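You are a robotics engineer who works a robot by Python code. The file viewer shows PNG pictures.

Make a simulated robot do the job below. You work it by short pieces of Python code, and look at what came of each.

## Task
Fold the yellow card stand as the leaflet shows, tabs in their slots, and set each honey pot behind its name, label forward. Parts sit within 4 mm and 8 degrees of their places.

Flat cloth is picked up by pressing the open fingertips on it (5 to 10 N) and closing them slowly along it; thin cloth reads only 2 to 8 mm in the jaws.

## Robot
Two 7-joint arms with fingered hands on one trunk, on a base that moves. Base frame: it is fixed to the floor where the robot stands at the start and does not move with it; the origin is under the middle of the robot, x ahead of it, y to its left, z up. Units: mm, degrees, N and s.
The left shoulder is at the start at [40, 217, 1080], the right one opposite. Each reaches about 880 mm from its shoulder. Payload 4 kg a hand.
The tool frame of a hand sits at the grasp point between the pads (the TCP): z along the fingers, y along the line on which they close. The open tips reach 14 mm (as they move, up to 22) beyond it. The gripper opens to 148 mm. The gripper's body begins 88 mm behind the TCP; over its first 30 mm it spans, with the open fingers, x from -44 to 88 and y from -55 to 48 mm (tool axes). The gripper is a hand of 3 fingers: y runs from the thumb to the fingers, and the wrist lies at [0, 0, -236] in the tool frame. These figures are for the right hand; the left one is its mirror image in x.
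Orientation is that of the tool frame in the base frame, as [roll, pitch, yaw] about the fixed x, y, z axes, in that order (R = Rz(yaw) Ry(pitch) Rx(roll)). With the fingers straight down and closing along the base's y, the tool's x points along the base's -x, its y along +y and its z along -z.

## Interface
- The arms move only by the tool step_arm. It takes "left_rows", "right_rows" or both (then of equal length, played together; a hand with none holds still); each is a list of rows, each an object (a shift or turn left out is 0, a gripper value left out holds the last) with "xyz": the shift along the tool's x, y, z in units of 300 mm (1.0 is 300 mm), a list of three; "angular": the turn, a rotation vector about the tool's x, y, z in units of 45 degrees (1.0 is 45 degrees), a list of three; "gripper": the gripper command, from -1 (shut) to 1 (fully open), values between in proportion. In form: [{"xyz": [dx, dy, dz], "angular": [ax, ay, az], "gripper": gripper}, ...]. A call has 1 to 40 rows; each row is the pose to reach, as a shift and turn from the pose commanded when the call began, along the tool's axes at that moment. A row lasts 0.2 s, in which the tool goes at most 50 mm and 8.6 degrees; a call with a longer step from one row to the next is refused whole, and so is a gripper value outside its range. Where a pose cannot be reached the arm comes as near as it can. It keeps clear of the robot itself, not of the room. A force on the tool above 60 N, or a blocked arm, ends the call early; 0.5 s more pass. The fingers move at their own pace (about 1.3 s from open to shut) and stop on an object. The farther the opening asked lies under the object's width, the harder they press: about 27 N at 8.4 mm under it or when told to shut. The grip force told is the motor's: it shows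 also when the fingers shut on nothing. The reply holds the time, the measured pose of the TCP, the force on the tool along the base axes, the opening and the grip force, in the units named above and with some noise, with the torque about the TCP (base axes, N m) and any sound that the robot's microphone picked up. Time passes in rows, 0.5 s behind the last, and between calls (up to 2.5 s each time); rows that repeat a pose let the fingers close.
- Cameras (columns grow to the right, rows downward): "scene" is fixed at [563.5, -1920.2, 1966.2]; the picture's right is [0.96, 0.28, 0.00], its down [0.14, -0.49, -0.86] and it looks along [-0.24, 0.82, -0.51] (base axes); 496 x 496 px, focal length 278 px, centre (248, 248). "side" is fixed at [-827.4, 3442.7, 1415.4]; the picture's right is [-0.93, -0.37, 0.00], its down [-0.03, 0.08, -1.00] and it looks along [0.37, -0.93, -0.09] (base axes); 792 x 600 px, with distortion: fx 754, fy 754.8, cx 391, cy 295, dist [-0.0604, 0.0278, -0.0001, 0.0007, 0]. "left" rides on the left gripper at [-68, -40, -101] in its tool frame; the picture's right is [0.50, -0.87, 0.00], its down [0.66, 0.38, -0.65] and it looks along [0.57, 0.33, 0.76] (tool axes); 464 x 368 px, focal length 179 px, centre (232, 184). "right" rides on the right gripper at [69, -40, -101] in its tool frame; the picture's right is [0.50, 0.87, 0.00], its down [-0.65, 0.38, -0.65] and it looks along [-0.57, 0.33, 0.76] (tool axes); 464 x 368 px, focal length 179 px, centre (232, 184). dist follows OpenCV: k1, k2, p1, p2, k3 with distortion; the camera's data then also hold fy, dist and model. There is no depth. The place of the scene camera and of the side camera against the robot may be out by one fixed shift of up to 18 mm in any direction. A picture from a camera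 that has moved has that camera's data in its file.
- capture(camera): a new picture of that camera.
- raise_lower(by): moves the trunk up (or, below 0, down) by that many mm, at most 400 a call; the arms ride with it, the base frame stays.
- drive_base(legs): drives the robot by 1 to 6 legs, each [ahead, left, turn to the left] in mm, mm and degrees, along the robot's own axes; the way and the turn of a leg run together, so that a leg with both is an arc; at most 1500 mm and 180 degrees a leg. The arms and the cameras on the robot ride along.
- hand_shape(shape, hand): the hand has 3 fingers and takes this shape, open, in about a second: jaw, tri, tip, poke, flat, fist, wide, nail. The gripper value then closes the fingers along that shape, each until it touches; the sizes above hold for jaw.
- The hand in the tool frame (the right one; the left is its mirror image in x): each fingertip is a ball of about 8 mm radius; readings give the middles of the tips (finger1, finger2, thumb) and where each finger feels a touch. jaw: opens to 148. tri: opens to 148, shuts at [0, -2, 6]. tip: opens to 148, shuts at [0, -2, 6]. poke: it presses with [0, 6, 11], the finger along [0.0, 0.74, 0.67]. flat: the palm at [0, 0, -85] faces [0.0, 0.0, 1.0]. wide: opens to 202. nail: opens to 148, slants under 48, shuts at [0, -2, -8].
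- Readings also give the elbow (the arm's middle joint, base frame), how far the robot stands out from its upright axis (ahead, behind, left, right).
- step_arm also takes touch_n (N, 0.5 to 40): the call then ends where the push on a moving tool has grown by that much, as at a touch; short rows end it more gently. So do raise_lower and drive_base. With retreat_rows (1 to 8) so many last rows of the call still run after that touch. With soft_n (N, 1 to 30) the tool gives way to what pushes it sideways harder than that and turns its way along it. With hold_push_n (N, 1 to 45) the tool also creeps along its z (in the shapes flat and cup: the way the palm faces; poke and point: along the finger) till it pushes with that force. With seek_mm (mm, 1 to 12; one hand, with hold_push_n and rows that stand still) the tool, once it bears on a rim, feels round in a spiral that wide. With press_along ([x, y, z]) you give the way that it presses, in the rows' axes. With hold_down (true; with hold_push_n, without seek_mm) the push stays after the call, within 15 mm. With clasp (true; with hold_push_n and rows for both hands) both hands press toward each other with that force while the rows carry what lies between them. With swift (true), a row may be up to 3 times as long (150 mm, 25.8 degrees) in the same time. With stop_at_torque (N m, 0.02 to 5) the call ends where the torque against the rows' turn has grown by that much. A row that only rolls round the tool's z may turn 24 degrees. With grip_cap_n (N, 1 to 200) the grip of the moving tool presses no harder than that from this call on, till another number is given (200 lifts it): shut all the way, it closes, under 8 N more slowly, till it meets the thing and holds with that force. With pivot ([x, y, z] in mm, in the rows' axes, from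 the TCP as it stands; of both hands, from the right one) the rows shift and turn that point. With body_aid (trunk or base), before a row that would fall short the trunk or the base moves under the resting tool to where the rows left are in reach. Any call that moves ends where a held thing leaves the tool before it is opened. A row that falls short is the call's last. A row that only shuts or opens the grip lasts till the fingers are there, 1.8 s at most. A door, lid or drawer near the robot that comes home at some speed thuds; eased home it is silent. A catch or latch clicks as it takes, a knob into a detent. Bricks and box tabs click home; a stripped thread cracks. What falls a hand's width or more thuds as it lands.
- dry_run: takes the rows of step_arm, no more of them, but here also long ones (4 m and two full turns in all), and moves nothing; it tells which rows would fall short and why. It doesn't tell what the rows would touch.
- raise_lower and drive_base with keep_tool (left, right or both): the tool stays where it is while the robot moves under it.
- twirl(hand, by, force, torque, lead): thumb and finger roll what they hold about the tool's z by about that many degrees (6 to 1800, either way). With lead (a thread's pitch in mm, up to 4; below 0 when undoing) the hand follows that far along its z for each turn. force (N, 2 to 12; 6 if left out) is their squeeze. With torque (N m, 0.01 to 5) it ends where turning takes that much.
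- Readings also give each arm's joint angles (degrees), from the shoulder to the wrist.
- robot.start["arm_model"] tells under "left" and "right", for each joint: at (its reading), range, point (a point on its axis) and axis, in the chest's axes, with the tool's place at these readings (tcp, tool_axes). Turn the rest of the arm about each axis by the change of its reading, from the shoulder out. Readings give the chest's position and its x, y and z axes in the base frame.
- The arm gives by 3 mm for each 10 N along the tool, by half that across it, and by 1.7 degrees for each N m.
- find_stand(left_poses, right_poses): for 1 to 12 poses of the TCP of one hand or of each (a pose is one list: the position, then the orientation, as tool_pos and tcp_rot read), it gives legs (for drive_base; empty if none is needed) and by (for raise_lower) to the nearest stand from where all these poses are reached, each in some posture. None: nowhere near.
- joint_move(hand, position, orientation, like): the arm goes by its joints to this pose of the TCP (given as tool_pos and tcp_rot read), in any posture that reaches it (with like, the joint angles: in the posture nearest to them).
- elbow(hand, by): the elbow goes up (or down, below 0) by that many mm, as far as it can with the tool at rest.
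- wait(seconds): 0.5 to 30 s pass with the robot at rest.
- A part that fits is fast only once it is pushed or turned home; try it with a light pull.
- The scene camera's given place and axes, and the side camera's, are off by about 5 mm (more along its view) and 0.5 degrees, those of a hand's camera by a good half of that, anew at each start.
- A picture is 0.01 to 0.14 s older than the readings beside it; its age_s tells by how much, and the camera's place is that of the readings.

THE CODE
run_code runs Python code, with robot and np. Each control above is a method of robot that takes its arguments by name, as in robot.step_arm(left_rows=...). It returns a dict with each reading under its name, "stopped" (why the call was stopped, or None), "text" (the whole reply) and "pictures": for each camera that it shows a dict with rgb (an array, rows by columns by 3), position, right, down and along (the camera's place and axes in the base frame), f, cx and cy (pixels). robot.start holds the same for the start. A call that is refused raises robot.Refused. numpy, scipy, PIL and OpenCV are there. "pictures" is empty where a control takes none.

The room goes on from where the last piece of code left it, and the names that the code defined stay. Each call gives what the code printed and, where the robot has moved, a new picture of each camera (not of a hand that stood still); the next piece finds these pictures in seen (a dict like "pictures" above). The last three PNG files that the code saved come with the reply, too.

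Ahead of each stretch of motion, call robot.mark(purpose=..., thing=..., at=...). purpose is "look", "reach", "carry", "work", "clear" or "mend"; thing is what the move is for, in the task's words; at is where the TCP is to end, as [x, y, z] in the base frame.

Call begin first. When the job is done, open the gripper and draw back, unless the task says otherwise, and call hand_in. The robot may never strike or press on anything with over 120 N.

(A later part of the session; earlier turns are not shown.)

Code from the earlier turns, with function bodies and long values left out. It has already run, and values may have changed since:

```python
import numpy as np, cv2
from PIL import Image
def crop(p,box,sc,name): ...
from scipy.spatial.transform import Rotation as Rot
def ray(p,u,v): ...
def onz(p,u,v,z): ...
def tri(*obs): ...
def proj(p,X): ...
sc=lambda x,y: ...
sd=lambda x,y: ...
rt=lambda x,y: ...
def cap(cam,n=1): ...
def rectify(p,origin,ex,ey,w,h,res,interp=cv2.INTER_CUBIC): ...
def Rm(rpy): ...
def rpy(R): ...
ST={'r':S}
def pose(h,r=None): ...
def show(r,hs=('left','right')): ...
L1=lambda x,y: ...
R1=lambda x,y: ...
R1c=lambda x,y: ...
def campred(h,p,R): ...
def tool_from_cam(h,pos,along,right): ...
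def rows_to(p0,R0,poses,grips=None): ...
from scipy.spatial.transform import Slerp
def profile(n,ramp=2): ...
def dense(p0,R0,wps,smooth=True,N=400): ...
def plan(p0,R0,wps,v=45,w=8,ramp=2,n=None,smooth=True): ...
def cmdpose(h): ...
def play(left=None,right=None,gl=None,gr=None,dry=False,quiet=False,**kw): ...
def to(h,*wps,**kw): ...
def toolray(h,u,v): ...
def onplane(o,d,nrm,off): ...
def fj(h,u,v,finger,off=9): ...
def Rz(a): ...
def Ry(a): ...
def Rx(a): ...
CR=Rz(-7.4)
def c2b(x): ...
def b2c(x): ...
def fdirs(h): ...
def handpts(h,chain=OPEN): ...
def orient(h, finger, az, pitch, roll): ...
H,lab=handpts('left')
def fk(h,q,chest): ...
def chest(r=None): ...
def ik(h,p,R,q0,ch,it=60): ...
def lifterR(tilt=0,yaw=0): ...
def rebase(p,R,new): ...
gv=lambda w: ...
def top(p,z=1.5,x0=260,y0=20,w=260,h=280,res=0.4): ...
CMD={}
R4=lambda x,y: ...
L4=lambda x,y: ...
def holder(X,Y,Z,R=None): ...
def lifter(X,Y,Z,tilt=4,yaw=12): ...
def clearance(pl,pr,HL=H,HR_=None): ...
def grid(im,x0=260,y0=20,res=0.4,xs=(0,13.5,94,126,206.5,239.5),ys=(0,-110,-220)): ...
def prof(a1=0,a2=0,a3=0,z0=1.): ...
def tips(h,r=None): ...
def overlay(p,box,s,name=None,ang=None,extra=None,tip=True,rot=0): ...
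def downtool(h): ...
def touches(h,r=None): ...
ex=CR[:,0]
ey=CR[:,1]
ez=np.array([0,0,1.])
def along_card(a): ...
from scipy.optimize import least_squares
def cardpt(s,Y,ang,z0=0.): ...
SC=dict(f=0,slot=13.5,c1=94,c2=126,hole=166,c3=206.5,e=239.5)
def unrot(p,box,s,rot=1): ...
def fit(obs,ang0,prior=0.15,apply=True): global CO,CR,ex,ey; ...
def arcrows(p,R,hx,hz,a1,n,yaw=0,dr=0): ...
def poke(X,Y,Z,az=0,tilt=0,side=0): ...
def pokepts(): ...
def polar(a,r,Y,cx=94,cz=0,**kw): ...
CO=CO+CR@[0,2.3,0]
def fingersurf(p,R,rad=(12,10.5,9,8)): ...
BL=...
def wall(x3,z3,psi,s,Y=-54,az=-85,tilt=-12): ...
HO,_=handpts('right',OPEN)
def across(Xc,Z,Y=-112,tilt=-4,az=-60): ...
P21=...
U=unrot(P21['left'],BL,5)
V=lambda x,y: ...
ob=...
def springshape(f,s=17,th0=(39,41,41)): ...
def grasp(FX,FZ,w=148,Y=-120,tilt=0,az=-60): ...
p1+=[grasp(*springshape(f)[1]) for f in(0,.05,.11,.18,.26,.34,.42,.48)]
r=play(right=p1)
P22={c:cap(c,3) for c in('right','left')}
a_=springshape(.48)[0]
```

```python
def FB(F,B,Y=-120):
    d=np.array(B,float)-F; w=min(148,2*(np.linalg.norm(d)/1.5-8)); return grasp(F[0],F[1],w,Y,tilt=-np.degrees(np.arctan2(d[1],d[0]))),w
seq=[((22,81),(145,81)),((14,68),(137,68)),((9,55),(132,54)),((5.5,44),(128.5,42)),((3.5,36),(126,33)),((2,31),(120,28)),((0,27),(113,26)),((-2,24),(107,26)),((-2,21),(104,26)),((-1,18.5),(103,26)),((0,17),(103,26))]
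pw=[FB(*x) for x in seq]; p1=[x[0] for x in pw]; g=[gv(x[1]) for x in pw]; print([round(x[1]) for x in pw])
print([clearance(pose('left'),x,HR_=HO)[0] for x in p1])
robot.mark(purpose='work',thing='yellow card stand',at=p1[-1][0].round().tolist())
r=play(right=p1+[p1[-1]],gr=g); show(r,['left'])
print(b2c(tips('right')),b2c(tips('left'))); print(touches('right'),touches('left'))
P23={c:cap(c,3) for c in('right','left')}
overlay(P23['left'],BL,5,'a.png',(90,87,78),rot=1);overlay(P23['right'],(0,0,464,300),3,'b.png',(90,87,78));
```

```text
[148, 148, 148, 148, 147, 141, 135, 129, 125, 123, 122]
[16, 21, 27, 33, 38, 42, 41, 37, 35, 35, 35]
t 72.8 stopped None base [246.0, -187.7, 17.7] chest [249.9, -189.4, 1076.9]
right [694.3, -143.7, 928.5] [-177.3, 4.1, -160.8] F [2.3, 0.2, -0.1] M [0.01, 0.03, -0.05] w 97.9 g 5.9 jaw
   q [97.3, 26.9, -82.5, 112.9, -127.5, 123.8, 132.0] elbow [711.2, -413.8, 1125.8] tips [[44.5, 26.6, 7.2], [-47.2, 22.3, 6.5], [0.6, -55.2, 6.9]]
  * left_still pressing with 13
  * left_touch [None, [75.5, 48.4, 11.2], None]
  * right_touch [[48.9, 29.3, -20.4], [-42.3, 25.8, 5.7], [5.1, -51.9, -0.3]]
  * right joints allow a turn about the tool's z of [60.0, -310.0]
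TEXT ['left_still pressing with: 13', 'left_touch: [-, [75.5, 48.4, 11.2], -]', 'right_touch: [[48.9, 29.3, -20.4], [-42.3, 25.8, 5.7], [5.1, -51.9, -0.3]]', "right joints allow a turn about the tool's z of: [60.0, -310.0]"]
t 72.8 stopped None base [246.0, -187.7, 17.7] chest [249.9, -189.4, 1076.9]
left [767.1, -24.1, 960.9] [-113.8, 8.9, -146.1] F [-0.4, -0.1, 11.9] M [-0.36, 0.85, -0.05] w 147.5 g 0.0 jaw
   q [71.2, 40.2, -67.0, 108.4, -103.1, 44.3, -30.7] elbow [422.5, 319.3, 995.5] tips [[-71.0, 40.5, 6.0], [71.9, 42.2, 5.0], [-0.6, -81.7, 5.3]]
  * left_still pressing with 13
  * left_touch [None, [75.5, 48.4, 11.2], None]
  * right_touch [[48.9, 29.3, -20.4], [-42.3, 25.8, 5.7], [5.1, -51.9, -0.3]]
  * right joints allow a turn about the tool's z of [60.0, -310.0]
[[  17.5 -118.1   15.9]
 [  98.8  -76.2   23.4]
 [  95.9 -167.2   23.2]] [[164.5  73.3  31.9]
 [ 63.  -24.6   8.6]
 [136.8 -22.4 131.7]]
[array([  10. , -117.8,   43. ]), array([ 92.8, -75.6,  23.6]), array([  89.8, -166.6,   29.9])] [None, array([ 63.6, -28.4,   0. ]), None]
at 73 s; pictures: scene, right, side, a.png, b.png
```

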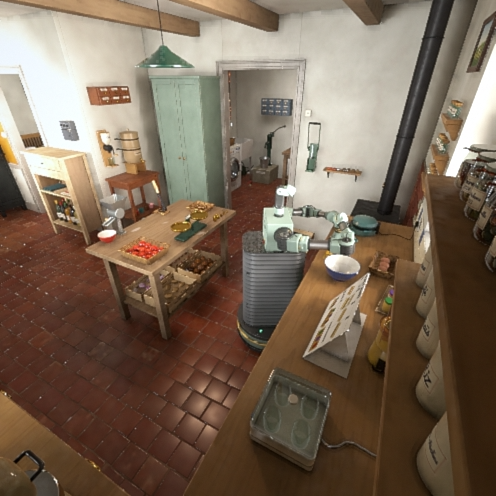

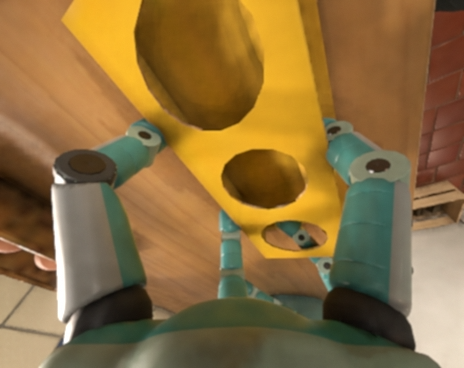

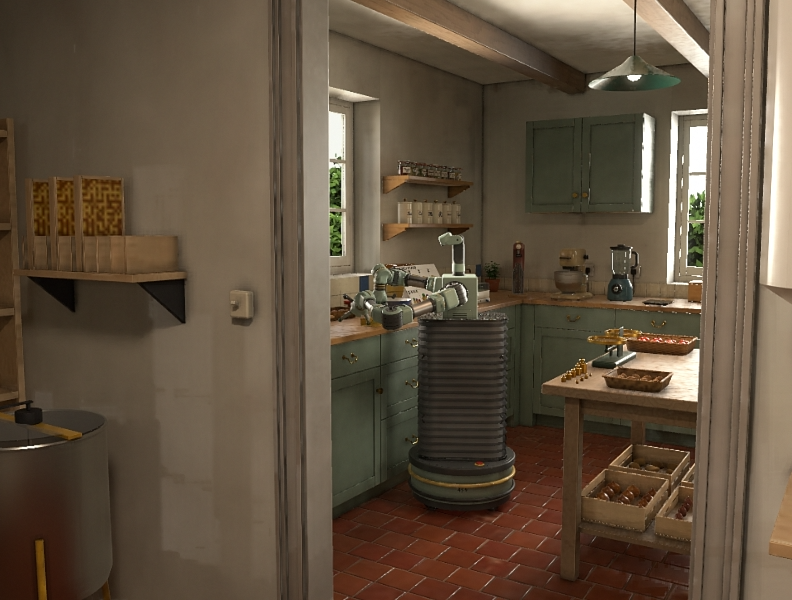

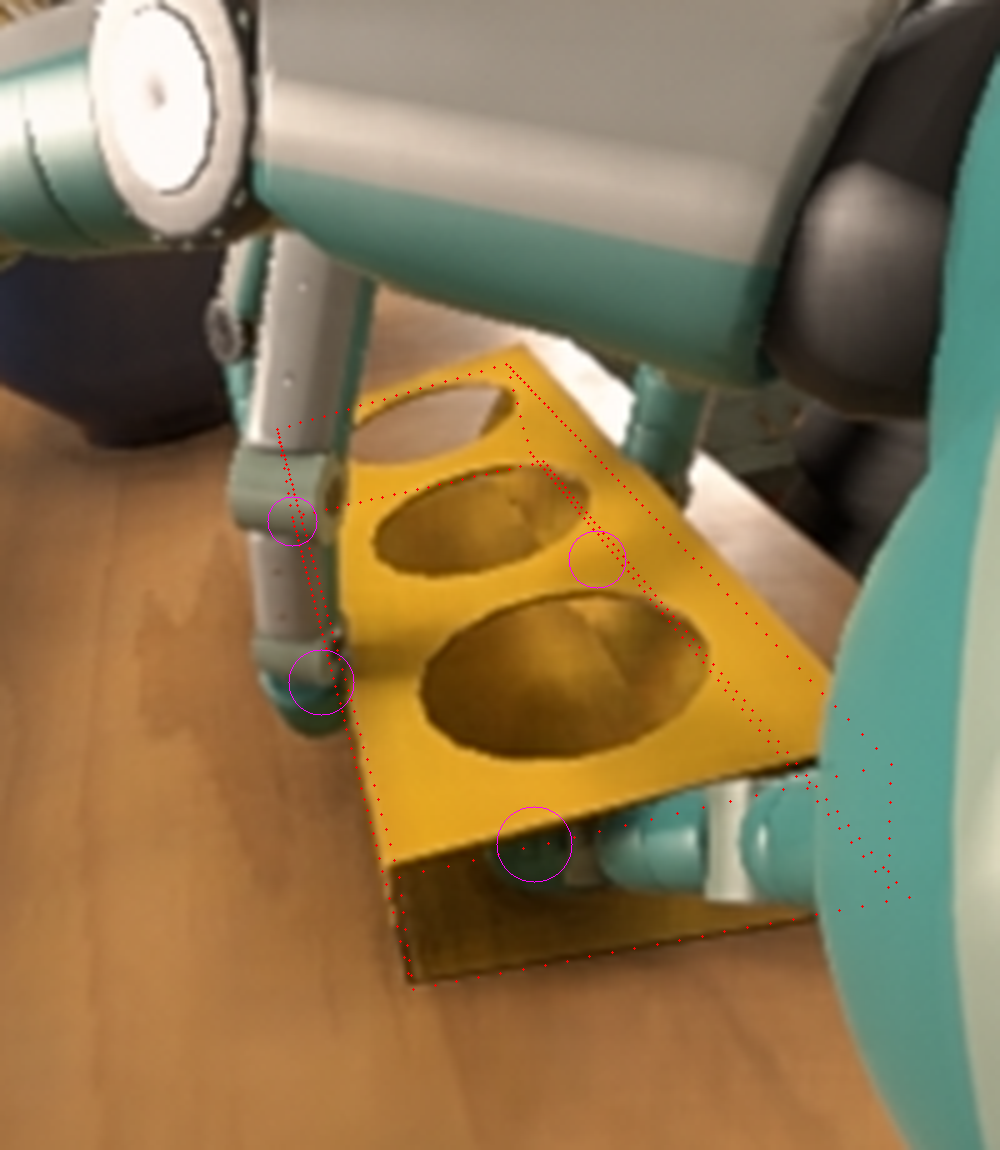

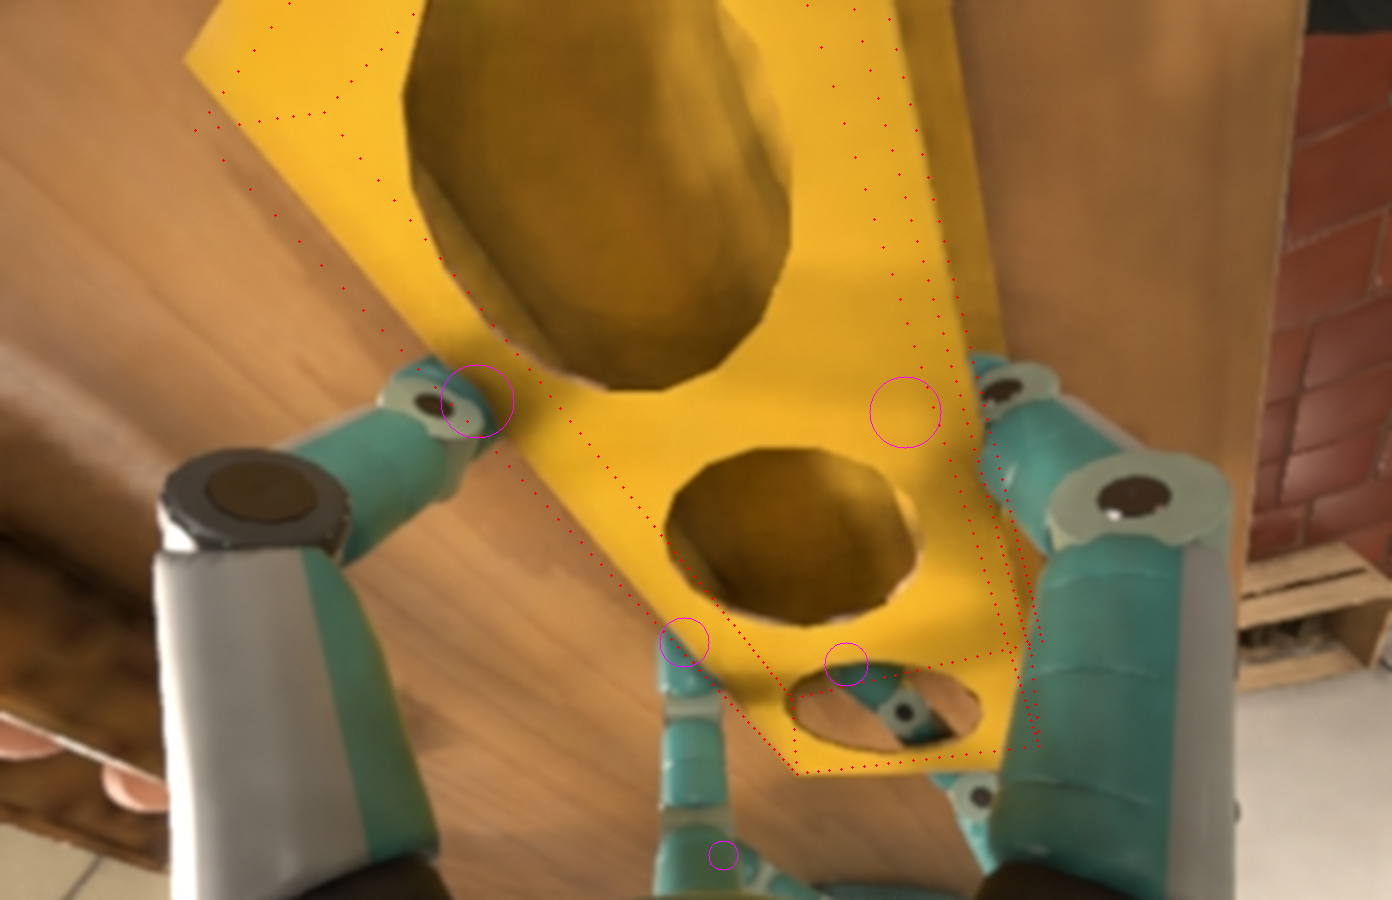

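```python
def fit2(obs,lines,ang0,prior=0.1,apply=True,aprior=0.01,z0=0.):
    global CO,CR,ex,ey
    def W(x,s,Y): return CO+CR@(Rz(x[2])@cardpt(SC.get(s,s),Y,x[3:6],z0)+[x[0],x[1],0])
    def ld(x,p,u,v,s):
        o,d=ray(p,u,v); A=W(x,s,0);B=W(x,s,-220); nn=np.cross(A-o,B-o); return p['f']*(nn@d)/np.linalg.norm(nn)
    def res(x): return np.r_[np.concatenate([proj(p,W(x,s,Y))[0]-[u,v] for (p,u,v),s,Y in obs]),[ld(x,*o,s) for o,s in lines],x[:3]*prior,(x[3:]-ang0)*aprior]
    o=least_squares(res,np.r_[0,0,0,ang0]);x=o.x
    print('shift',x[:3],'angles',x[3:],'rms px',round(float(np.sqrt((o.fun[:-6]**2).mean())),2))
    if apply: CO=CO+CR@[x[0],x[1],0];CR=CR@Rz(x[2]);ex=CR[:,0];ey=CR[:,1]
    return x[3:]
U=unrot(P23['left'],BL,5); V=lambda x,y:(P23['right'],x/3,y/3)
ob=[(U(390,864),'c2',0),(U(409,982),'c1',0),(U(521,344),'c3',-220),(U(552,675),'hole',-40),(U(478,520),'hole',-110),(V(184,62),'c2',-220),(V(797,773),'c2',0),(V(1003,768),'c3',0),(V(795,548),'hole',-110)]
ln=[(V(951,5),'f'),(V(1001,340),'f'),(V(895,5),'c3'),(V(965,345),'c3'),(U(575,612),'e'),(U(622,680),'e'),(U(520,510),'e')]
ang=fit2(ob,ln,[93,82,110]); print(prof(*ang)); print(b2c(tips('right')),touches('right'),b2c(tips('left')))
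overlay(P23['left'],BL,5,'a.png',ang,rot=1);overlay(P23['right'],(0,0,464,300),3,'b.png',ang);
im=np.rot90(np.array(Image.fromarray(P23['left']['rgb']).crop((200,195,340,300)).resize((980,735),Image.LANCZOS))); Image.fromarray(np.clip((im/255.)**0.6*255,0,255).astype(np.uint8)).save('c.png')
```

```text
shift [ 0.4  0.5 -3. ] angles [ 85.7  87.1 129.7] rms px 3.08
[[ 0.   1. ]
 [94.   1. ]
 [96.4 32.9]
 [16.6 43.1]
 [34.2 15.2]]
[[  23.4 -117.5   15.9]
 [ 102.4  -71.4   23.4]
 [ 104.3 -162.5   23.2]] [array([  15.9, -117.6,   43. ]), array([ 96.3, -71.2,  23.6]), array([  98.1, -162.1,   29.9])] [[160.1  81.3  31.9]
 [ 63.9 -21.7   8.6]
 [137.5 -15.7 131.7]]
at 73 s; pictures: a.png, b.png, c.png
```

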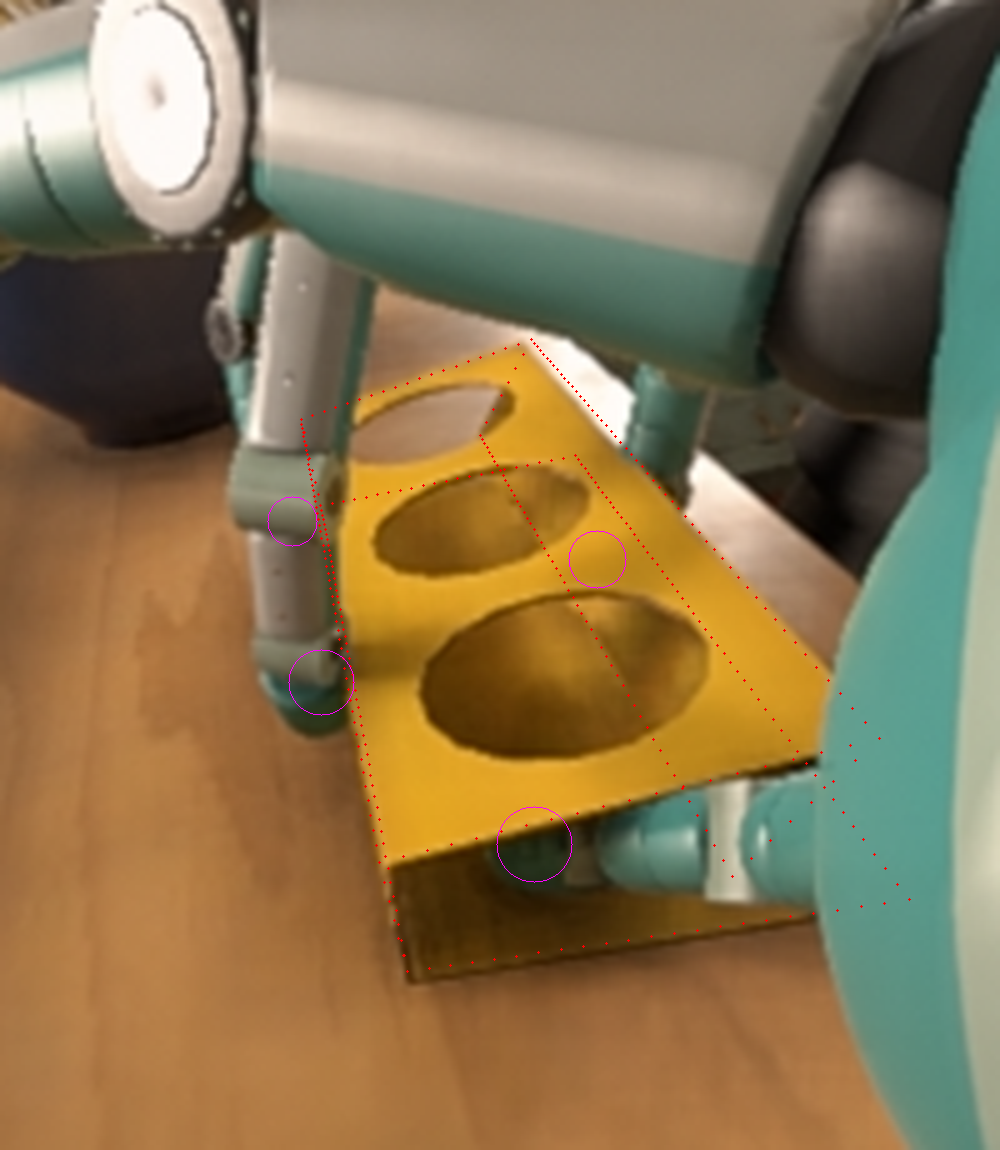

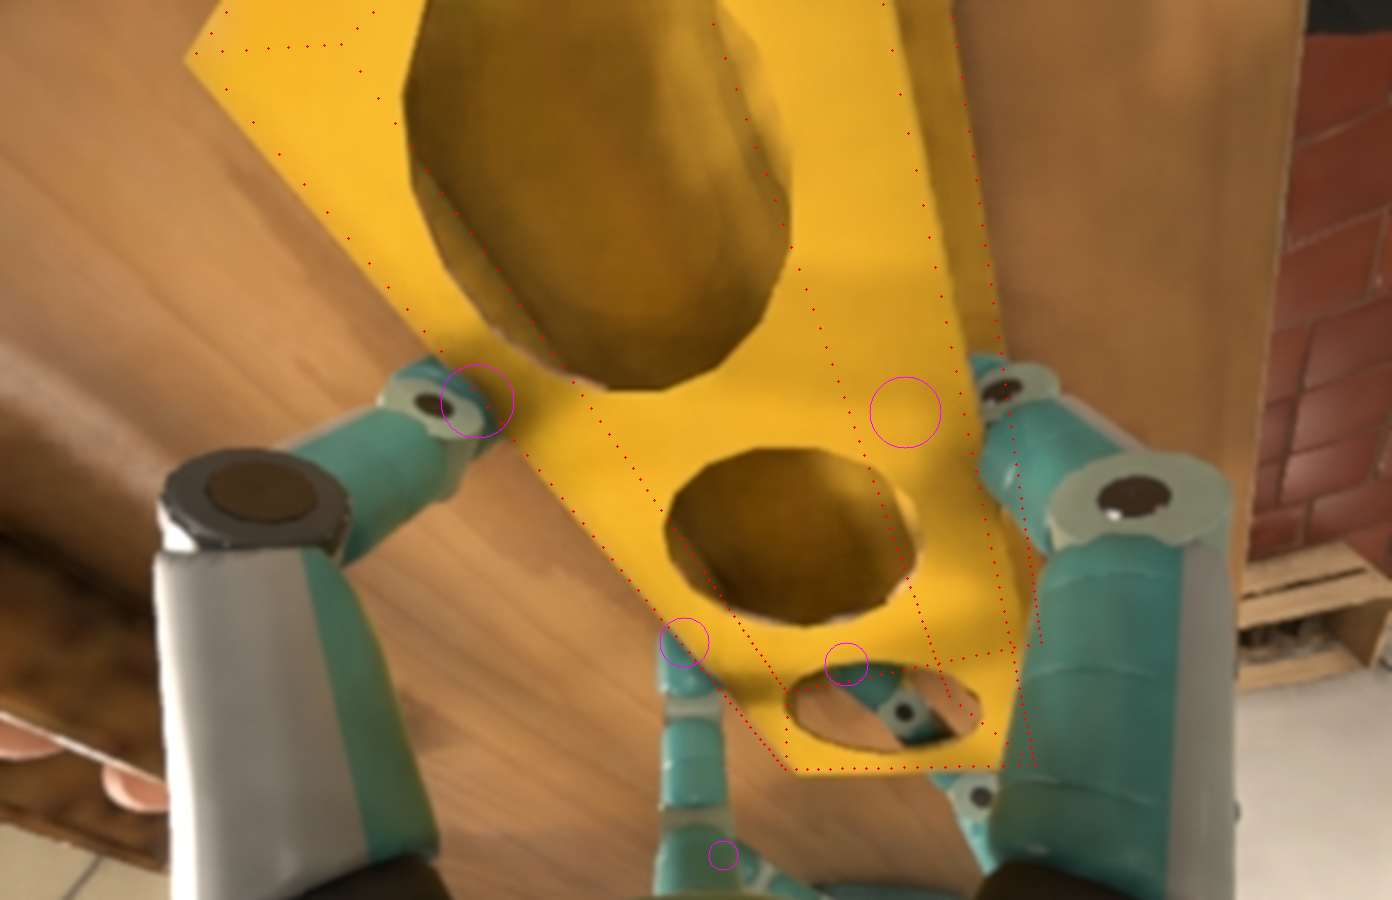

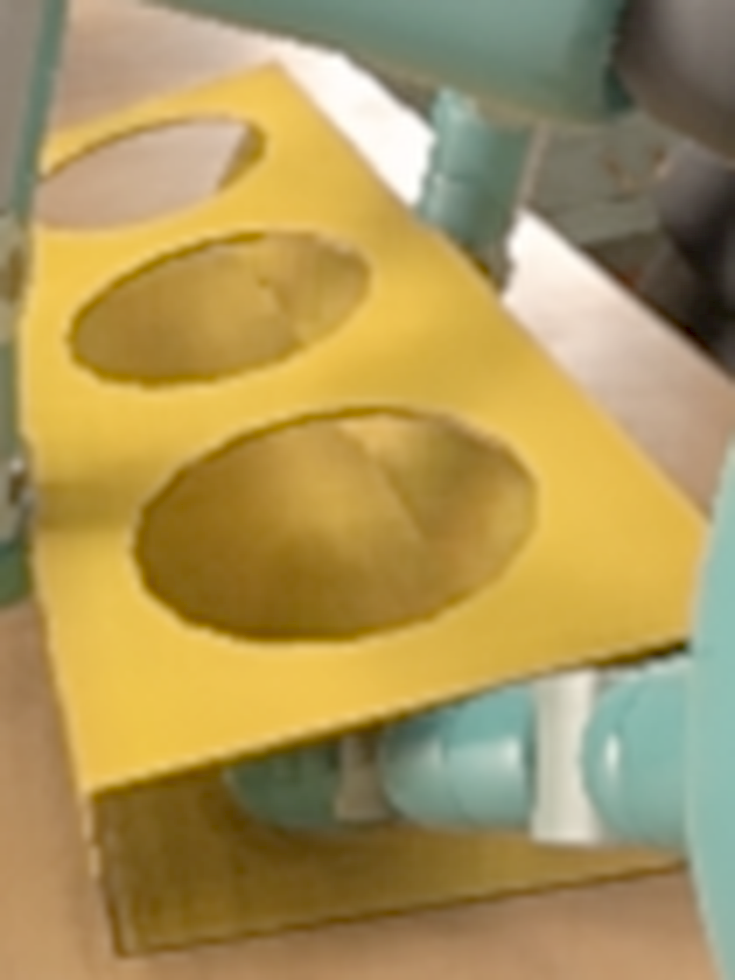

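```python
CMD['left']=None
pl0,Rl0=pose('left'); tp=pl0+Rl0@np.array([71.5,41.5,5.5]); ct=tp-ez*6
Rt=CR@orient('left','f2',-42,10,53)
sl_=Slerp([0,1],Rot.from_matrix([Rl0,Rt]))
pl_=[(ct+(sl_(t).as_matrix()@Rl0.T)@(pl0-ct),sl_(t).as_matrix()) for t in profile(6,1)]
Q=fingersurf(*pl_[-1]); Qi=Q[Q[:,1]<0]; print('finger top inside',Qi[Qi[:,2].argmax()],'minX',Qi[:,0].min())
W=b2c(H[:,:3]@pl_[-1][1].T+pl_[-1][0]); print({str(k):round(float((W[:,2]-H[:,3])[lab==k].min())) for k in('f1','body','wrist')},[clearance(x,pose('right'),HR_=HO)[0] for x in pl_])
robot.mark(purpose='work',thing='yellow card stand',at=pl_[-1][0].round().tolist())
r=play(left=pl_,hold_push_n=10,press_along=downtool('left'),hold_down=True); show(r,['right'])
print(b2c(tips('right')),b2c(tips('left'))); print(touches('right'),touches('left'))
P24={c:cap(c,3) for c in('right','left')}
BL=(190,170,370,320)
overlay(P24['left'],BL,7,'a.png',ang,rot=1);overlay(P24['right'],(0,0,464,300),3,'b.png',ang);
```

```text
finger top inside [44.5 -0.1 27.7] minX 36.59653442522652
{'f1': 18, 'body': 26, 'wrist': 48} [36, 37, 37, 37, 38, 38]
t 74.6 stopped None base [246.0, -187.7, 17.7] chest [249.4, -189.4, 1076.9]
left [762.9, -15.9, 961.8] [-100.0, 6.9, -147.1] F [-1.9, 0.1, 8.7] M [-0.34, 0.64, -0.04] w 148.1 g 0.2 jaw
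   q [58.3, 40.6, -57.0, 105.1, -82.9, 37.2, -53.0] elbow [394.7, 316.0, 938.7] tips [[-71.0, 40.5, 6.0], [71.4, 42.0, 5.9], [-0.6, -81.7, 5.3]]
  * left_still pressing with 10
  * left_touch [None, [75.1, 48.6, 12.7], None]
  * right_touch [[47.2, 27.6, 4.9], [-45.8, 32.1, 4.3], [6.0, -57.4, -3.1]]
  * left joints allow a turn about the tool's z of [110.0, -350.0]
TEXT ['left_still pressing with: 10', 'left_touch: [-, [75.1, 48.6, 12.7], -]', 'right_touch: [[47.2, 27.6, 4.9], [-45.8, 32.1, 4.3], [6.0, -57.4, -3.1]]', "left joints allow a turn about the tool's z of: [110.0, -350.0]"]
t 74.6 stopped None base [246.0, -187.7, 17.7] chest [249.4, -189.4, 1076.9]
right [694.1, -144.1, 928.8] [-177.3, 4.1, -160.6] F [1.4, 0.2, -0.3] M [0.02, 0.02, -0.11] w 102.8 g 1.1 jaw
   q [97.3, 27.0, -82.5, 112.9, -127.4, 123.8, 131.8] elbow [713.5, -417.3, 1123.9] tips [[53.2, 31.5, 5.5], [-50.7, 27.1, 6.1], [-0.3, -59.2, 6.7]]
  * left_still pressing with 10
  * left_touch [None, [75.1, 48.6, 12.7], None]
  * right_touch [[47.2, 27.6, 4.9], [-45.8, 32.1, 4.3], [6.0, -57.4, -3.1]]
  * left joints allow a turn about the tool's z of [110.0, -350.0]
[[  13.2 -118.8   17. ]
 [ 102.4  -65.8   24.1]
 [ 107.2 -165.7   23.9]] [[161.6  80.2  28.7]
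 [ 64.4 -22.1  10.1]
 [118.6   4.8 139.8]]
[array([  20.3, -118.8,   18.2]), array([ 95.5, -64.3,  25.3]), array([ 100.2, -167.6,   33.2])] [None, array([ 66.6, -28. ,   2.1]), None]
at 75 s; pictures: scene, right, left, side, a.png, b.png
```

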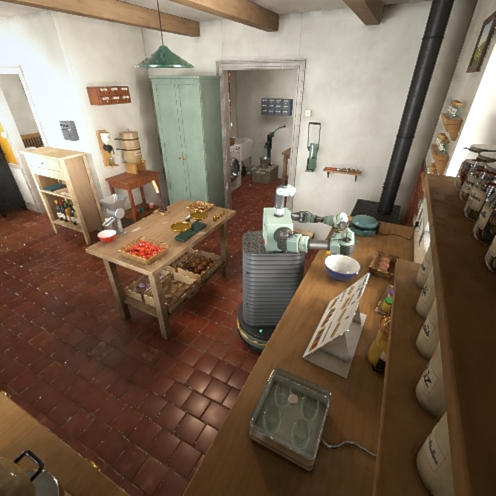

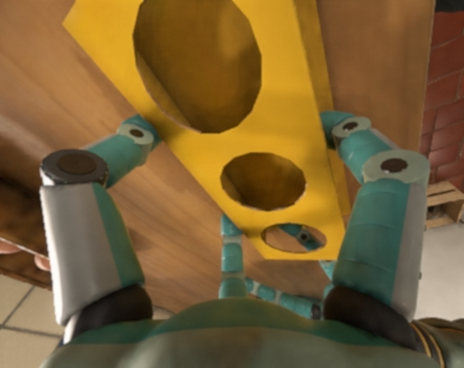

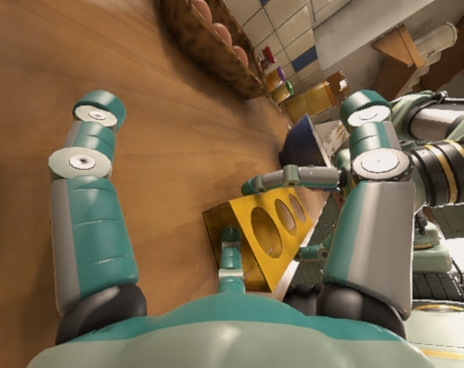

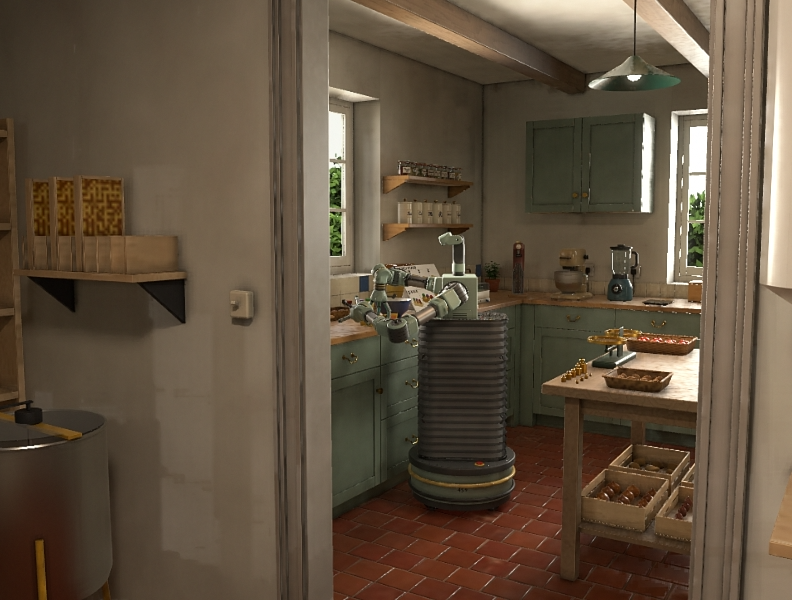

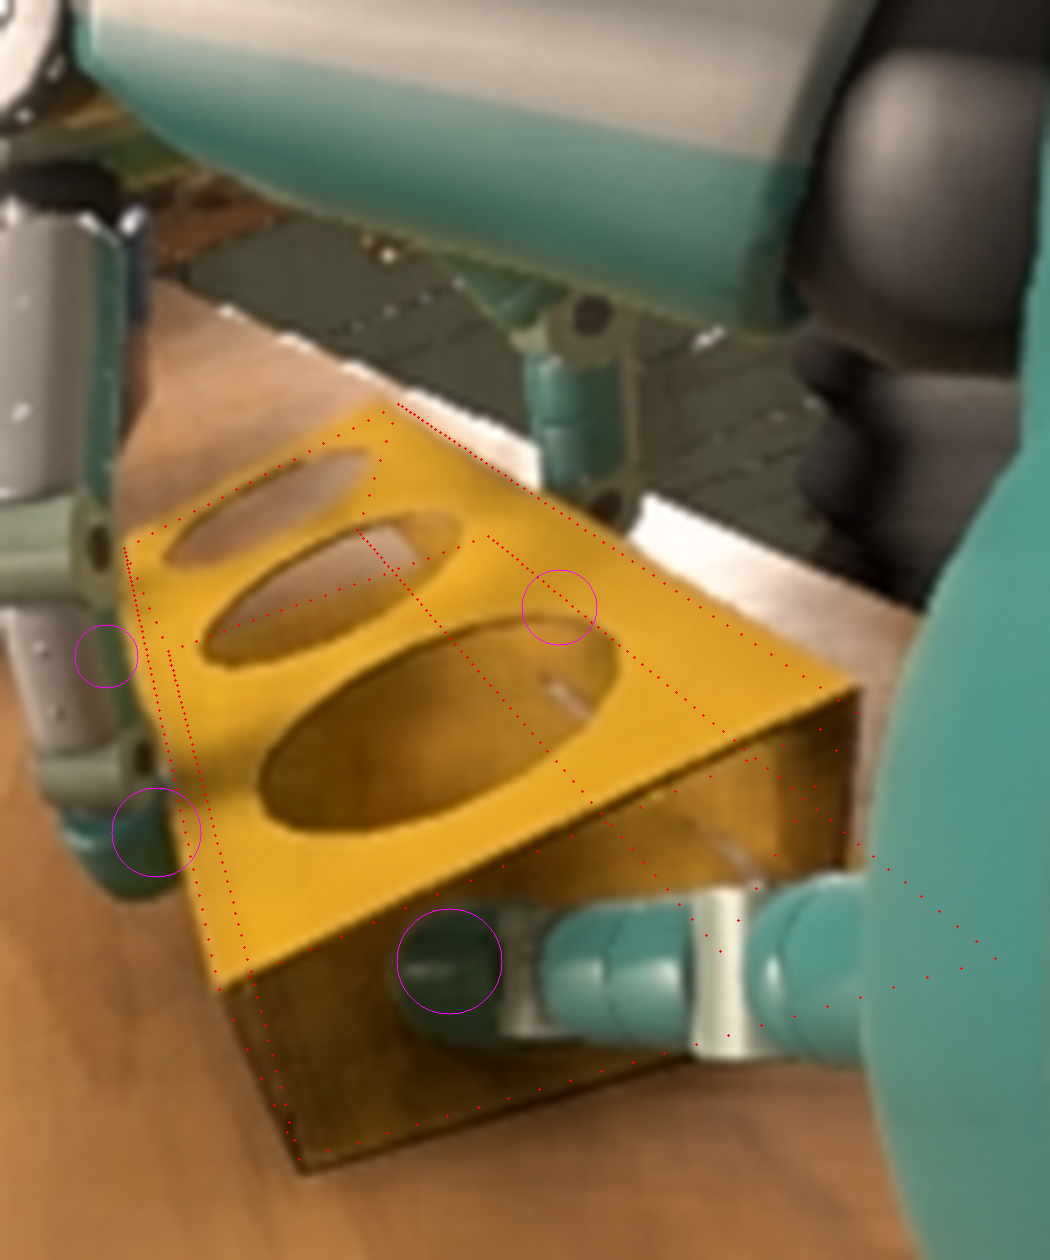

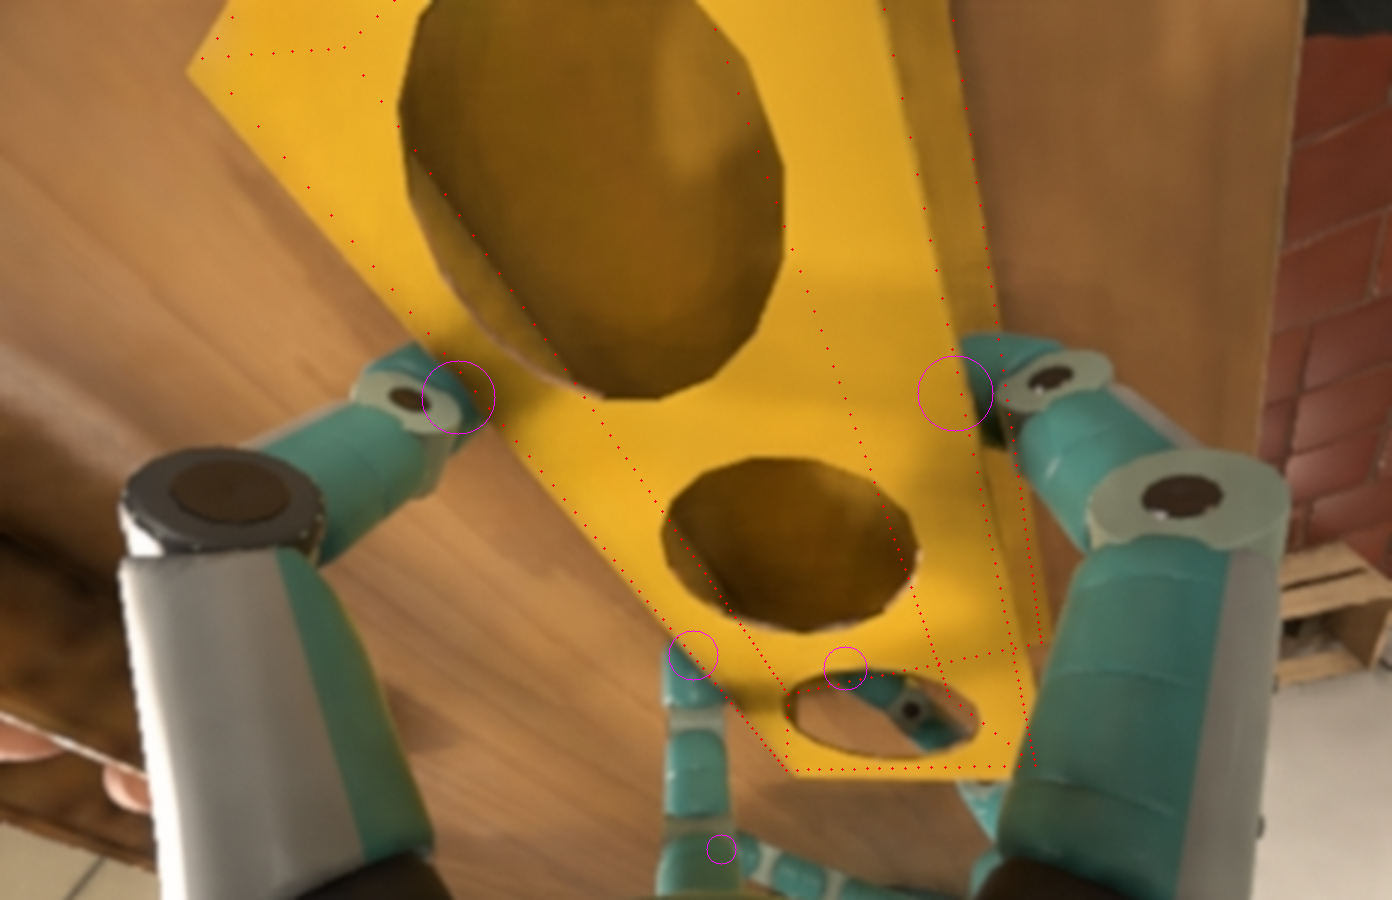

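```python
P24={c:cap(c,4) for c in('right','left')}
def fit2(obs,lines,ang0,prior=0.1,apply=True,aprior=0.01,z0=0.):
    global CO,CR,ex,ey
    def W(x,s,Y): return CO+CR@(Rz(x[2])@cardpt(SC.get(s,s),Y,x[3:6],z0)+[x[0],x[1],0])
    def ld(x,p,u,v,s):
        o,d=ray(p,u,v)
        A,B=(W(x,s,0),W(x,s,-220)) if isinstance(s,str) else (W(x,s[0],s[2]),W(x,s[1],s[2]))
        nn=np.cross(A-o,B-o); return p['f']*(nn@d)/np.linalg.norm(nn)
    def res(x): return np.r_[np.concatenate([proj(p,W(x,s,Y))[0]-[u,v] for (p,u,v),s,Y in obs]),[ld(x,*o,s) for o,s in lines],x[:3]*prior,(x[3:]-ang0)*aprior]
    o=least_squares(res,np.r_[0,0,0,ang0]);x=o.x
    print('shift',x[:3],'angles',x[3:],'rms px',round(float(np.sqrt((o.fun[:-6]**2).mean())),2))
    if apply: CO=CO+CR@[x[0],x[1],0];CR=CR@Rz(x[2]);ex=CR[:,0];ey=CR[:,1]
    return x[3:]
U=unrot(P24['left'],BL,7); V=lambda x,y:(P24['right'],x/3,y/3)
ob=[(U(219,990),'c2',0),(U(302,1168),'c1',0),(U(859,690),'c3',0),(U(385,400),'c3',-220),(U(430,724),'hole',-40),(U(330,588),'hole',-110),(U(268,508),'hole',-180),(V(187,72),'c2',-220),(V(795,778),'c2',0),(V(792,556),'hole',-110)]
ln=[(V(949,5),'f'),(V(999,330),'f'),(V(880,5),'c3'),(V(956,330),'c3'),(U(846,865),('c3','e',0)),(U(570,700),'slot'),(U(742,860),'slot')]
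ang=fit2(ob,ln,[86,86,108]); print(prof(*ang)); print(b2c(tips('right')),touches('right'),b2c(tips('left')))
def gam(name,g=0.6):
    im=np.array(Image.open(name)); Image.fromarray(np.clip((im/255.)**g*255,0,255).astype(np.uint8)).save(name)
overlay(P24['left'],(205,215,310,305),11,'a.png',ang,rot=1); gam('a.png'); overlay(P24['right'],(0,0,464,300),3,'b.png',ang);
```

```text
shift [-1.1 -1.3  0.8] angles [ 86.7  83.3 105.7] rms px 1.91
[[ 0.   1. ]
 [94.   1. ]
 [95.9 32.9]
 [16.6 46.9]
 [19.8 14.1]]
[[  12.7 -117.7   17. ]
 [ 102.6  -66.    24.1]
 [ 106.1 -165.8   23.9]] [array([  19.8, -117.8,   18.2]), array([ 95.7, -64.3,  25.3]), array([  99. , -167.7,   33.2])] [[163.9  79.3  28.7]
 [ 65.3 -21.7  10.1]
 [119.8   4.5 139.8]]
at 75 s; pictures: a.png, b.png
```

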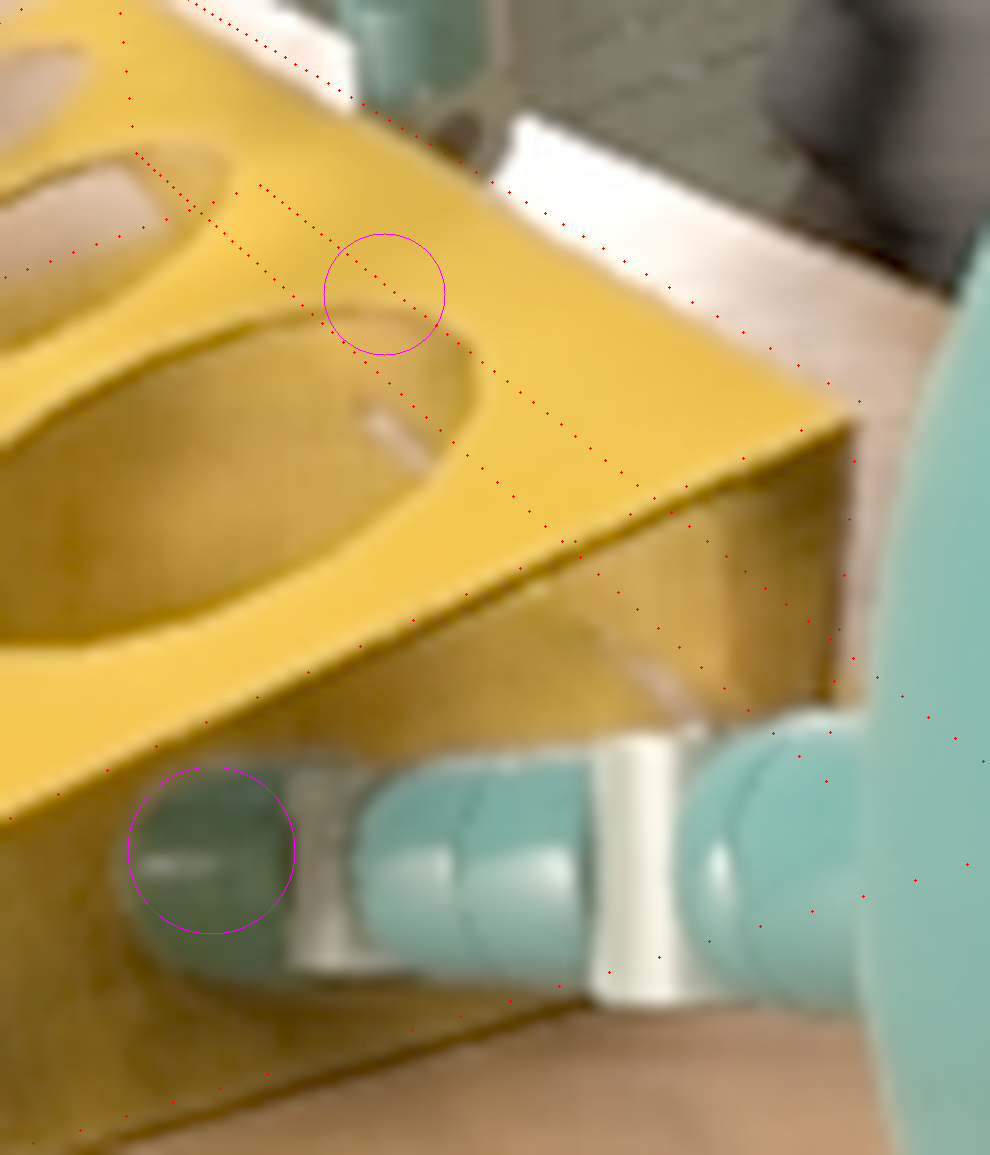

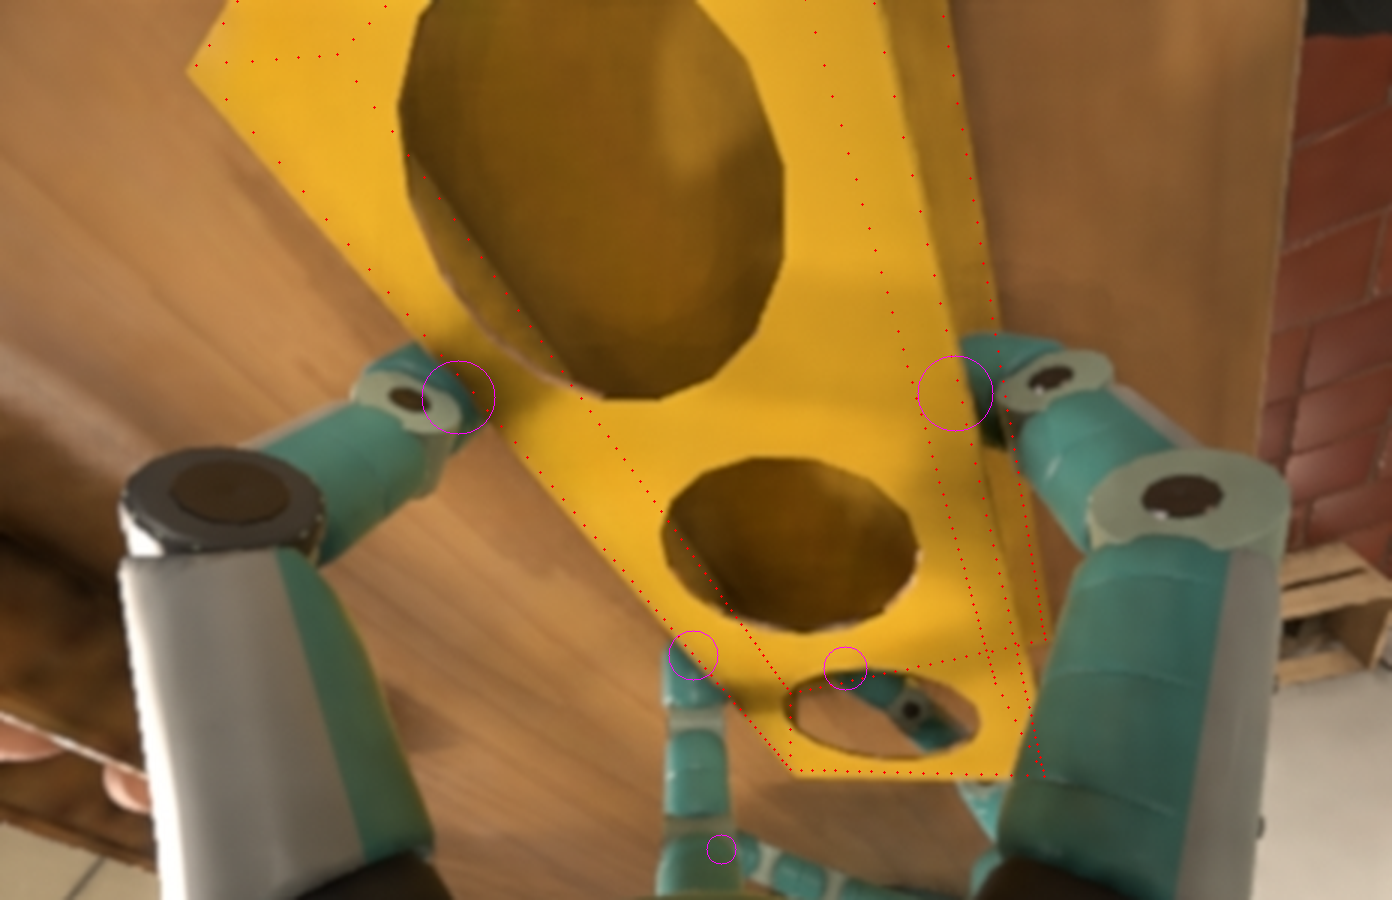

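```python
p,R=cmdpose('right'); T=tips('right'); piv=T[1:].mean(0); print(b2c(T), b2c(p), b2c(pose('right')[0]))
def about(p,R,piv,ang,shift):
    Q=Rot.from_rotvec(ey*np.radians(ang)).as_matrix(); return piv+Q@(p-piv)+shift,Q@R
p1=[about(p,R,piv,-3.8*t,-ex*3.0*t) for t in profile(4,1)]
print(b2c(p1[-1][0]+p1[-1][1]@np.array(ST['r']['right_fingertips'][0])))
robot.mark(purpose='work',thing='tabs in their slots',at=p1[-1][0].round().tolist())
r=play(right=p1); show(r,['left'])
print(b2c(tips('right')),b2c(tips('left'))); print(touches('right'),touches('left'))
P25={c:cap(c,3) for c in('right','left')}
BZ=(195,200,320,305)
overlay(P25['left'],BZ,9,'a.png',(92,83,100),rot=1); gam('a.png');overlay(P25['right'],(0,0,464,300),3,'b.png',(92,83,100));
```

```text
[[  12.7 -117.7   17. ]
 [ 102.6  -66.    24.1]
 [ 106.1 -165.8   23.9]] [  73.5 -116.5   29. ] [  73.8 -115.9   27.8]
[  10.  -118.2   12. ]
t 75.9 stopped None base [246.0, -187.7, 17.7] chest [249.5, -189.1, 1076.9]
right [691.4, -143.9, 927.4] [-175.1, 7.3, -160.4] F [0.7, 0.9, 0.0] M [0.06, 0.01, -0.07] w 103.2 g 0.6 jaw
   q [98.3, 25.9, -84.0, 115.7, -130.3, 124.5, 134.7] elbow [713.5, -409.1, 1132.1] tips [[53.0, 31.8, 5.2], [-53.6, 27.8, 6.1], [-1.1, -59.9, 6.6]]
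  * left_still pressing with 10
  * left_touch [None, [75.0, 48.1, 11.8], None]
  * right_touch [[46.7, 27.2, 5.8], [-48.7, 30.9, 3.6], [5.3, -57.4, -0.7]]
  * right joints allow a turn about the tool's z of [60.0, -320.0]
TEXT ['left_still pressing with: 10', 'left_touch: [-, [75.0, 48.1, 11.8], -]', 'right_touch: [[46.7, 27.2, 5.8], [-48.7, 30.9, 3.6], [5.3, -57.4, -0.7]]', "right joints allow a turn about the tool's z of: [60.0, -320.0]"]
t 75.9 stopped None base [246.0, -187.7, 17.7] chest [249.5, -189.1, 1076.9]
left [764.1, -15.4, 960.2] [-100.1, 7.0, -147.2] F [-2.9, 1.2, 8.8] M [-0.28, 0.64, -0.16] w 148.1 g 0.0 jaw
   q [58.3, 40.5, -57.0, 105.0, -82.8, 37.2, -53.3] elbow [394.7, 313.3, 938.3] tips [[-71.0, 40.5, 6.0], [71.1, 41.2, 5.6], [-0.6, -81.7, 5.3]]
  * left_still pressing with 10
  * left_touch [None, [75.0, 48.1, 11.8], None]
  * right_touch [[46.7, 27.2, 5.8], [-48.7, 30.9, 3.6], [5.3, -57.4, -0.7]]
  * right joints allow a turn about the tool's z of [60.0, -320.0]
[[  10.8 -117.7   11.8]
 [ 102.2  -64.3   24.8]
 [ 104.6 -166.4   25.1]] [[165.1  80.   27.2]
 [ 66.3 -20.5   9.3]
 [120.9   5.  138.2]]
[array([  18.6, -118.2,   12.4]), array([ 96.1, -64.2,  26.4]), array([  96.8, -167.7,   31.3])] [None, array([ 67.7, -26. ,   1. ]), None]
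at 76 s; pictures: scene, right, side, a.png, b.png
```

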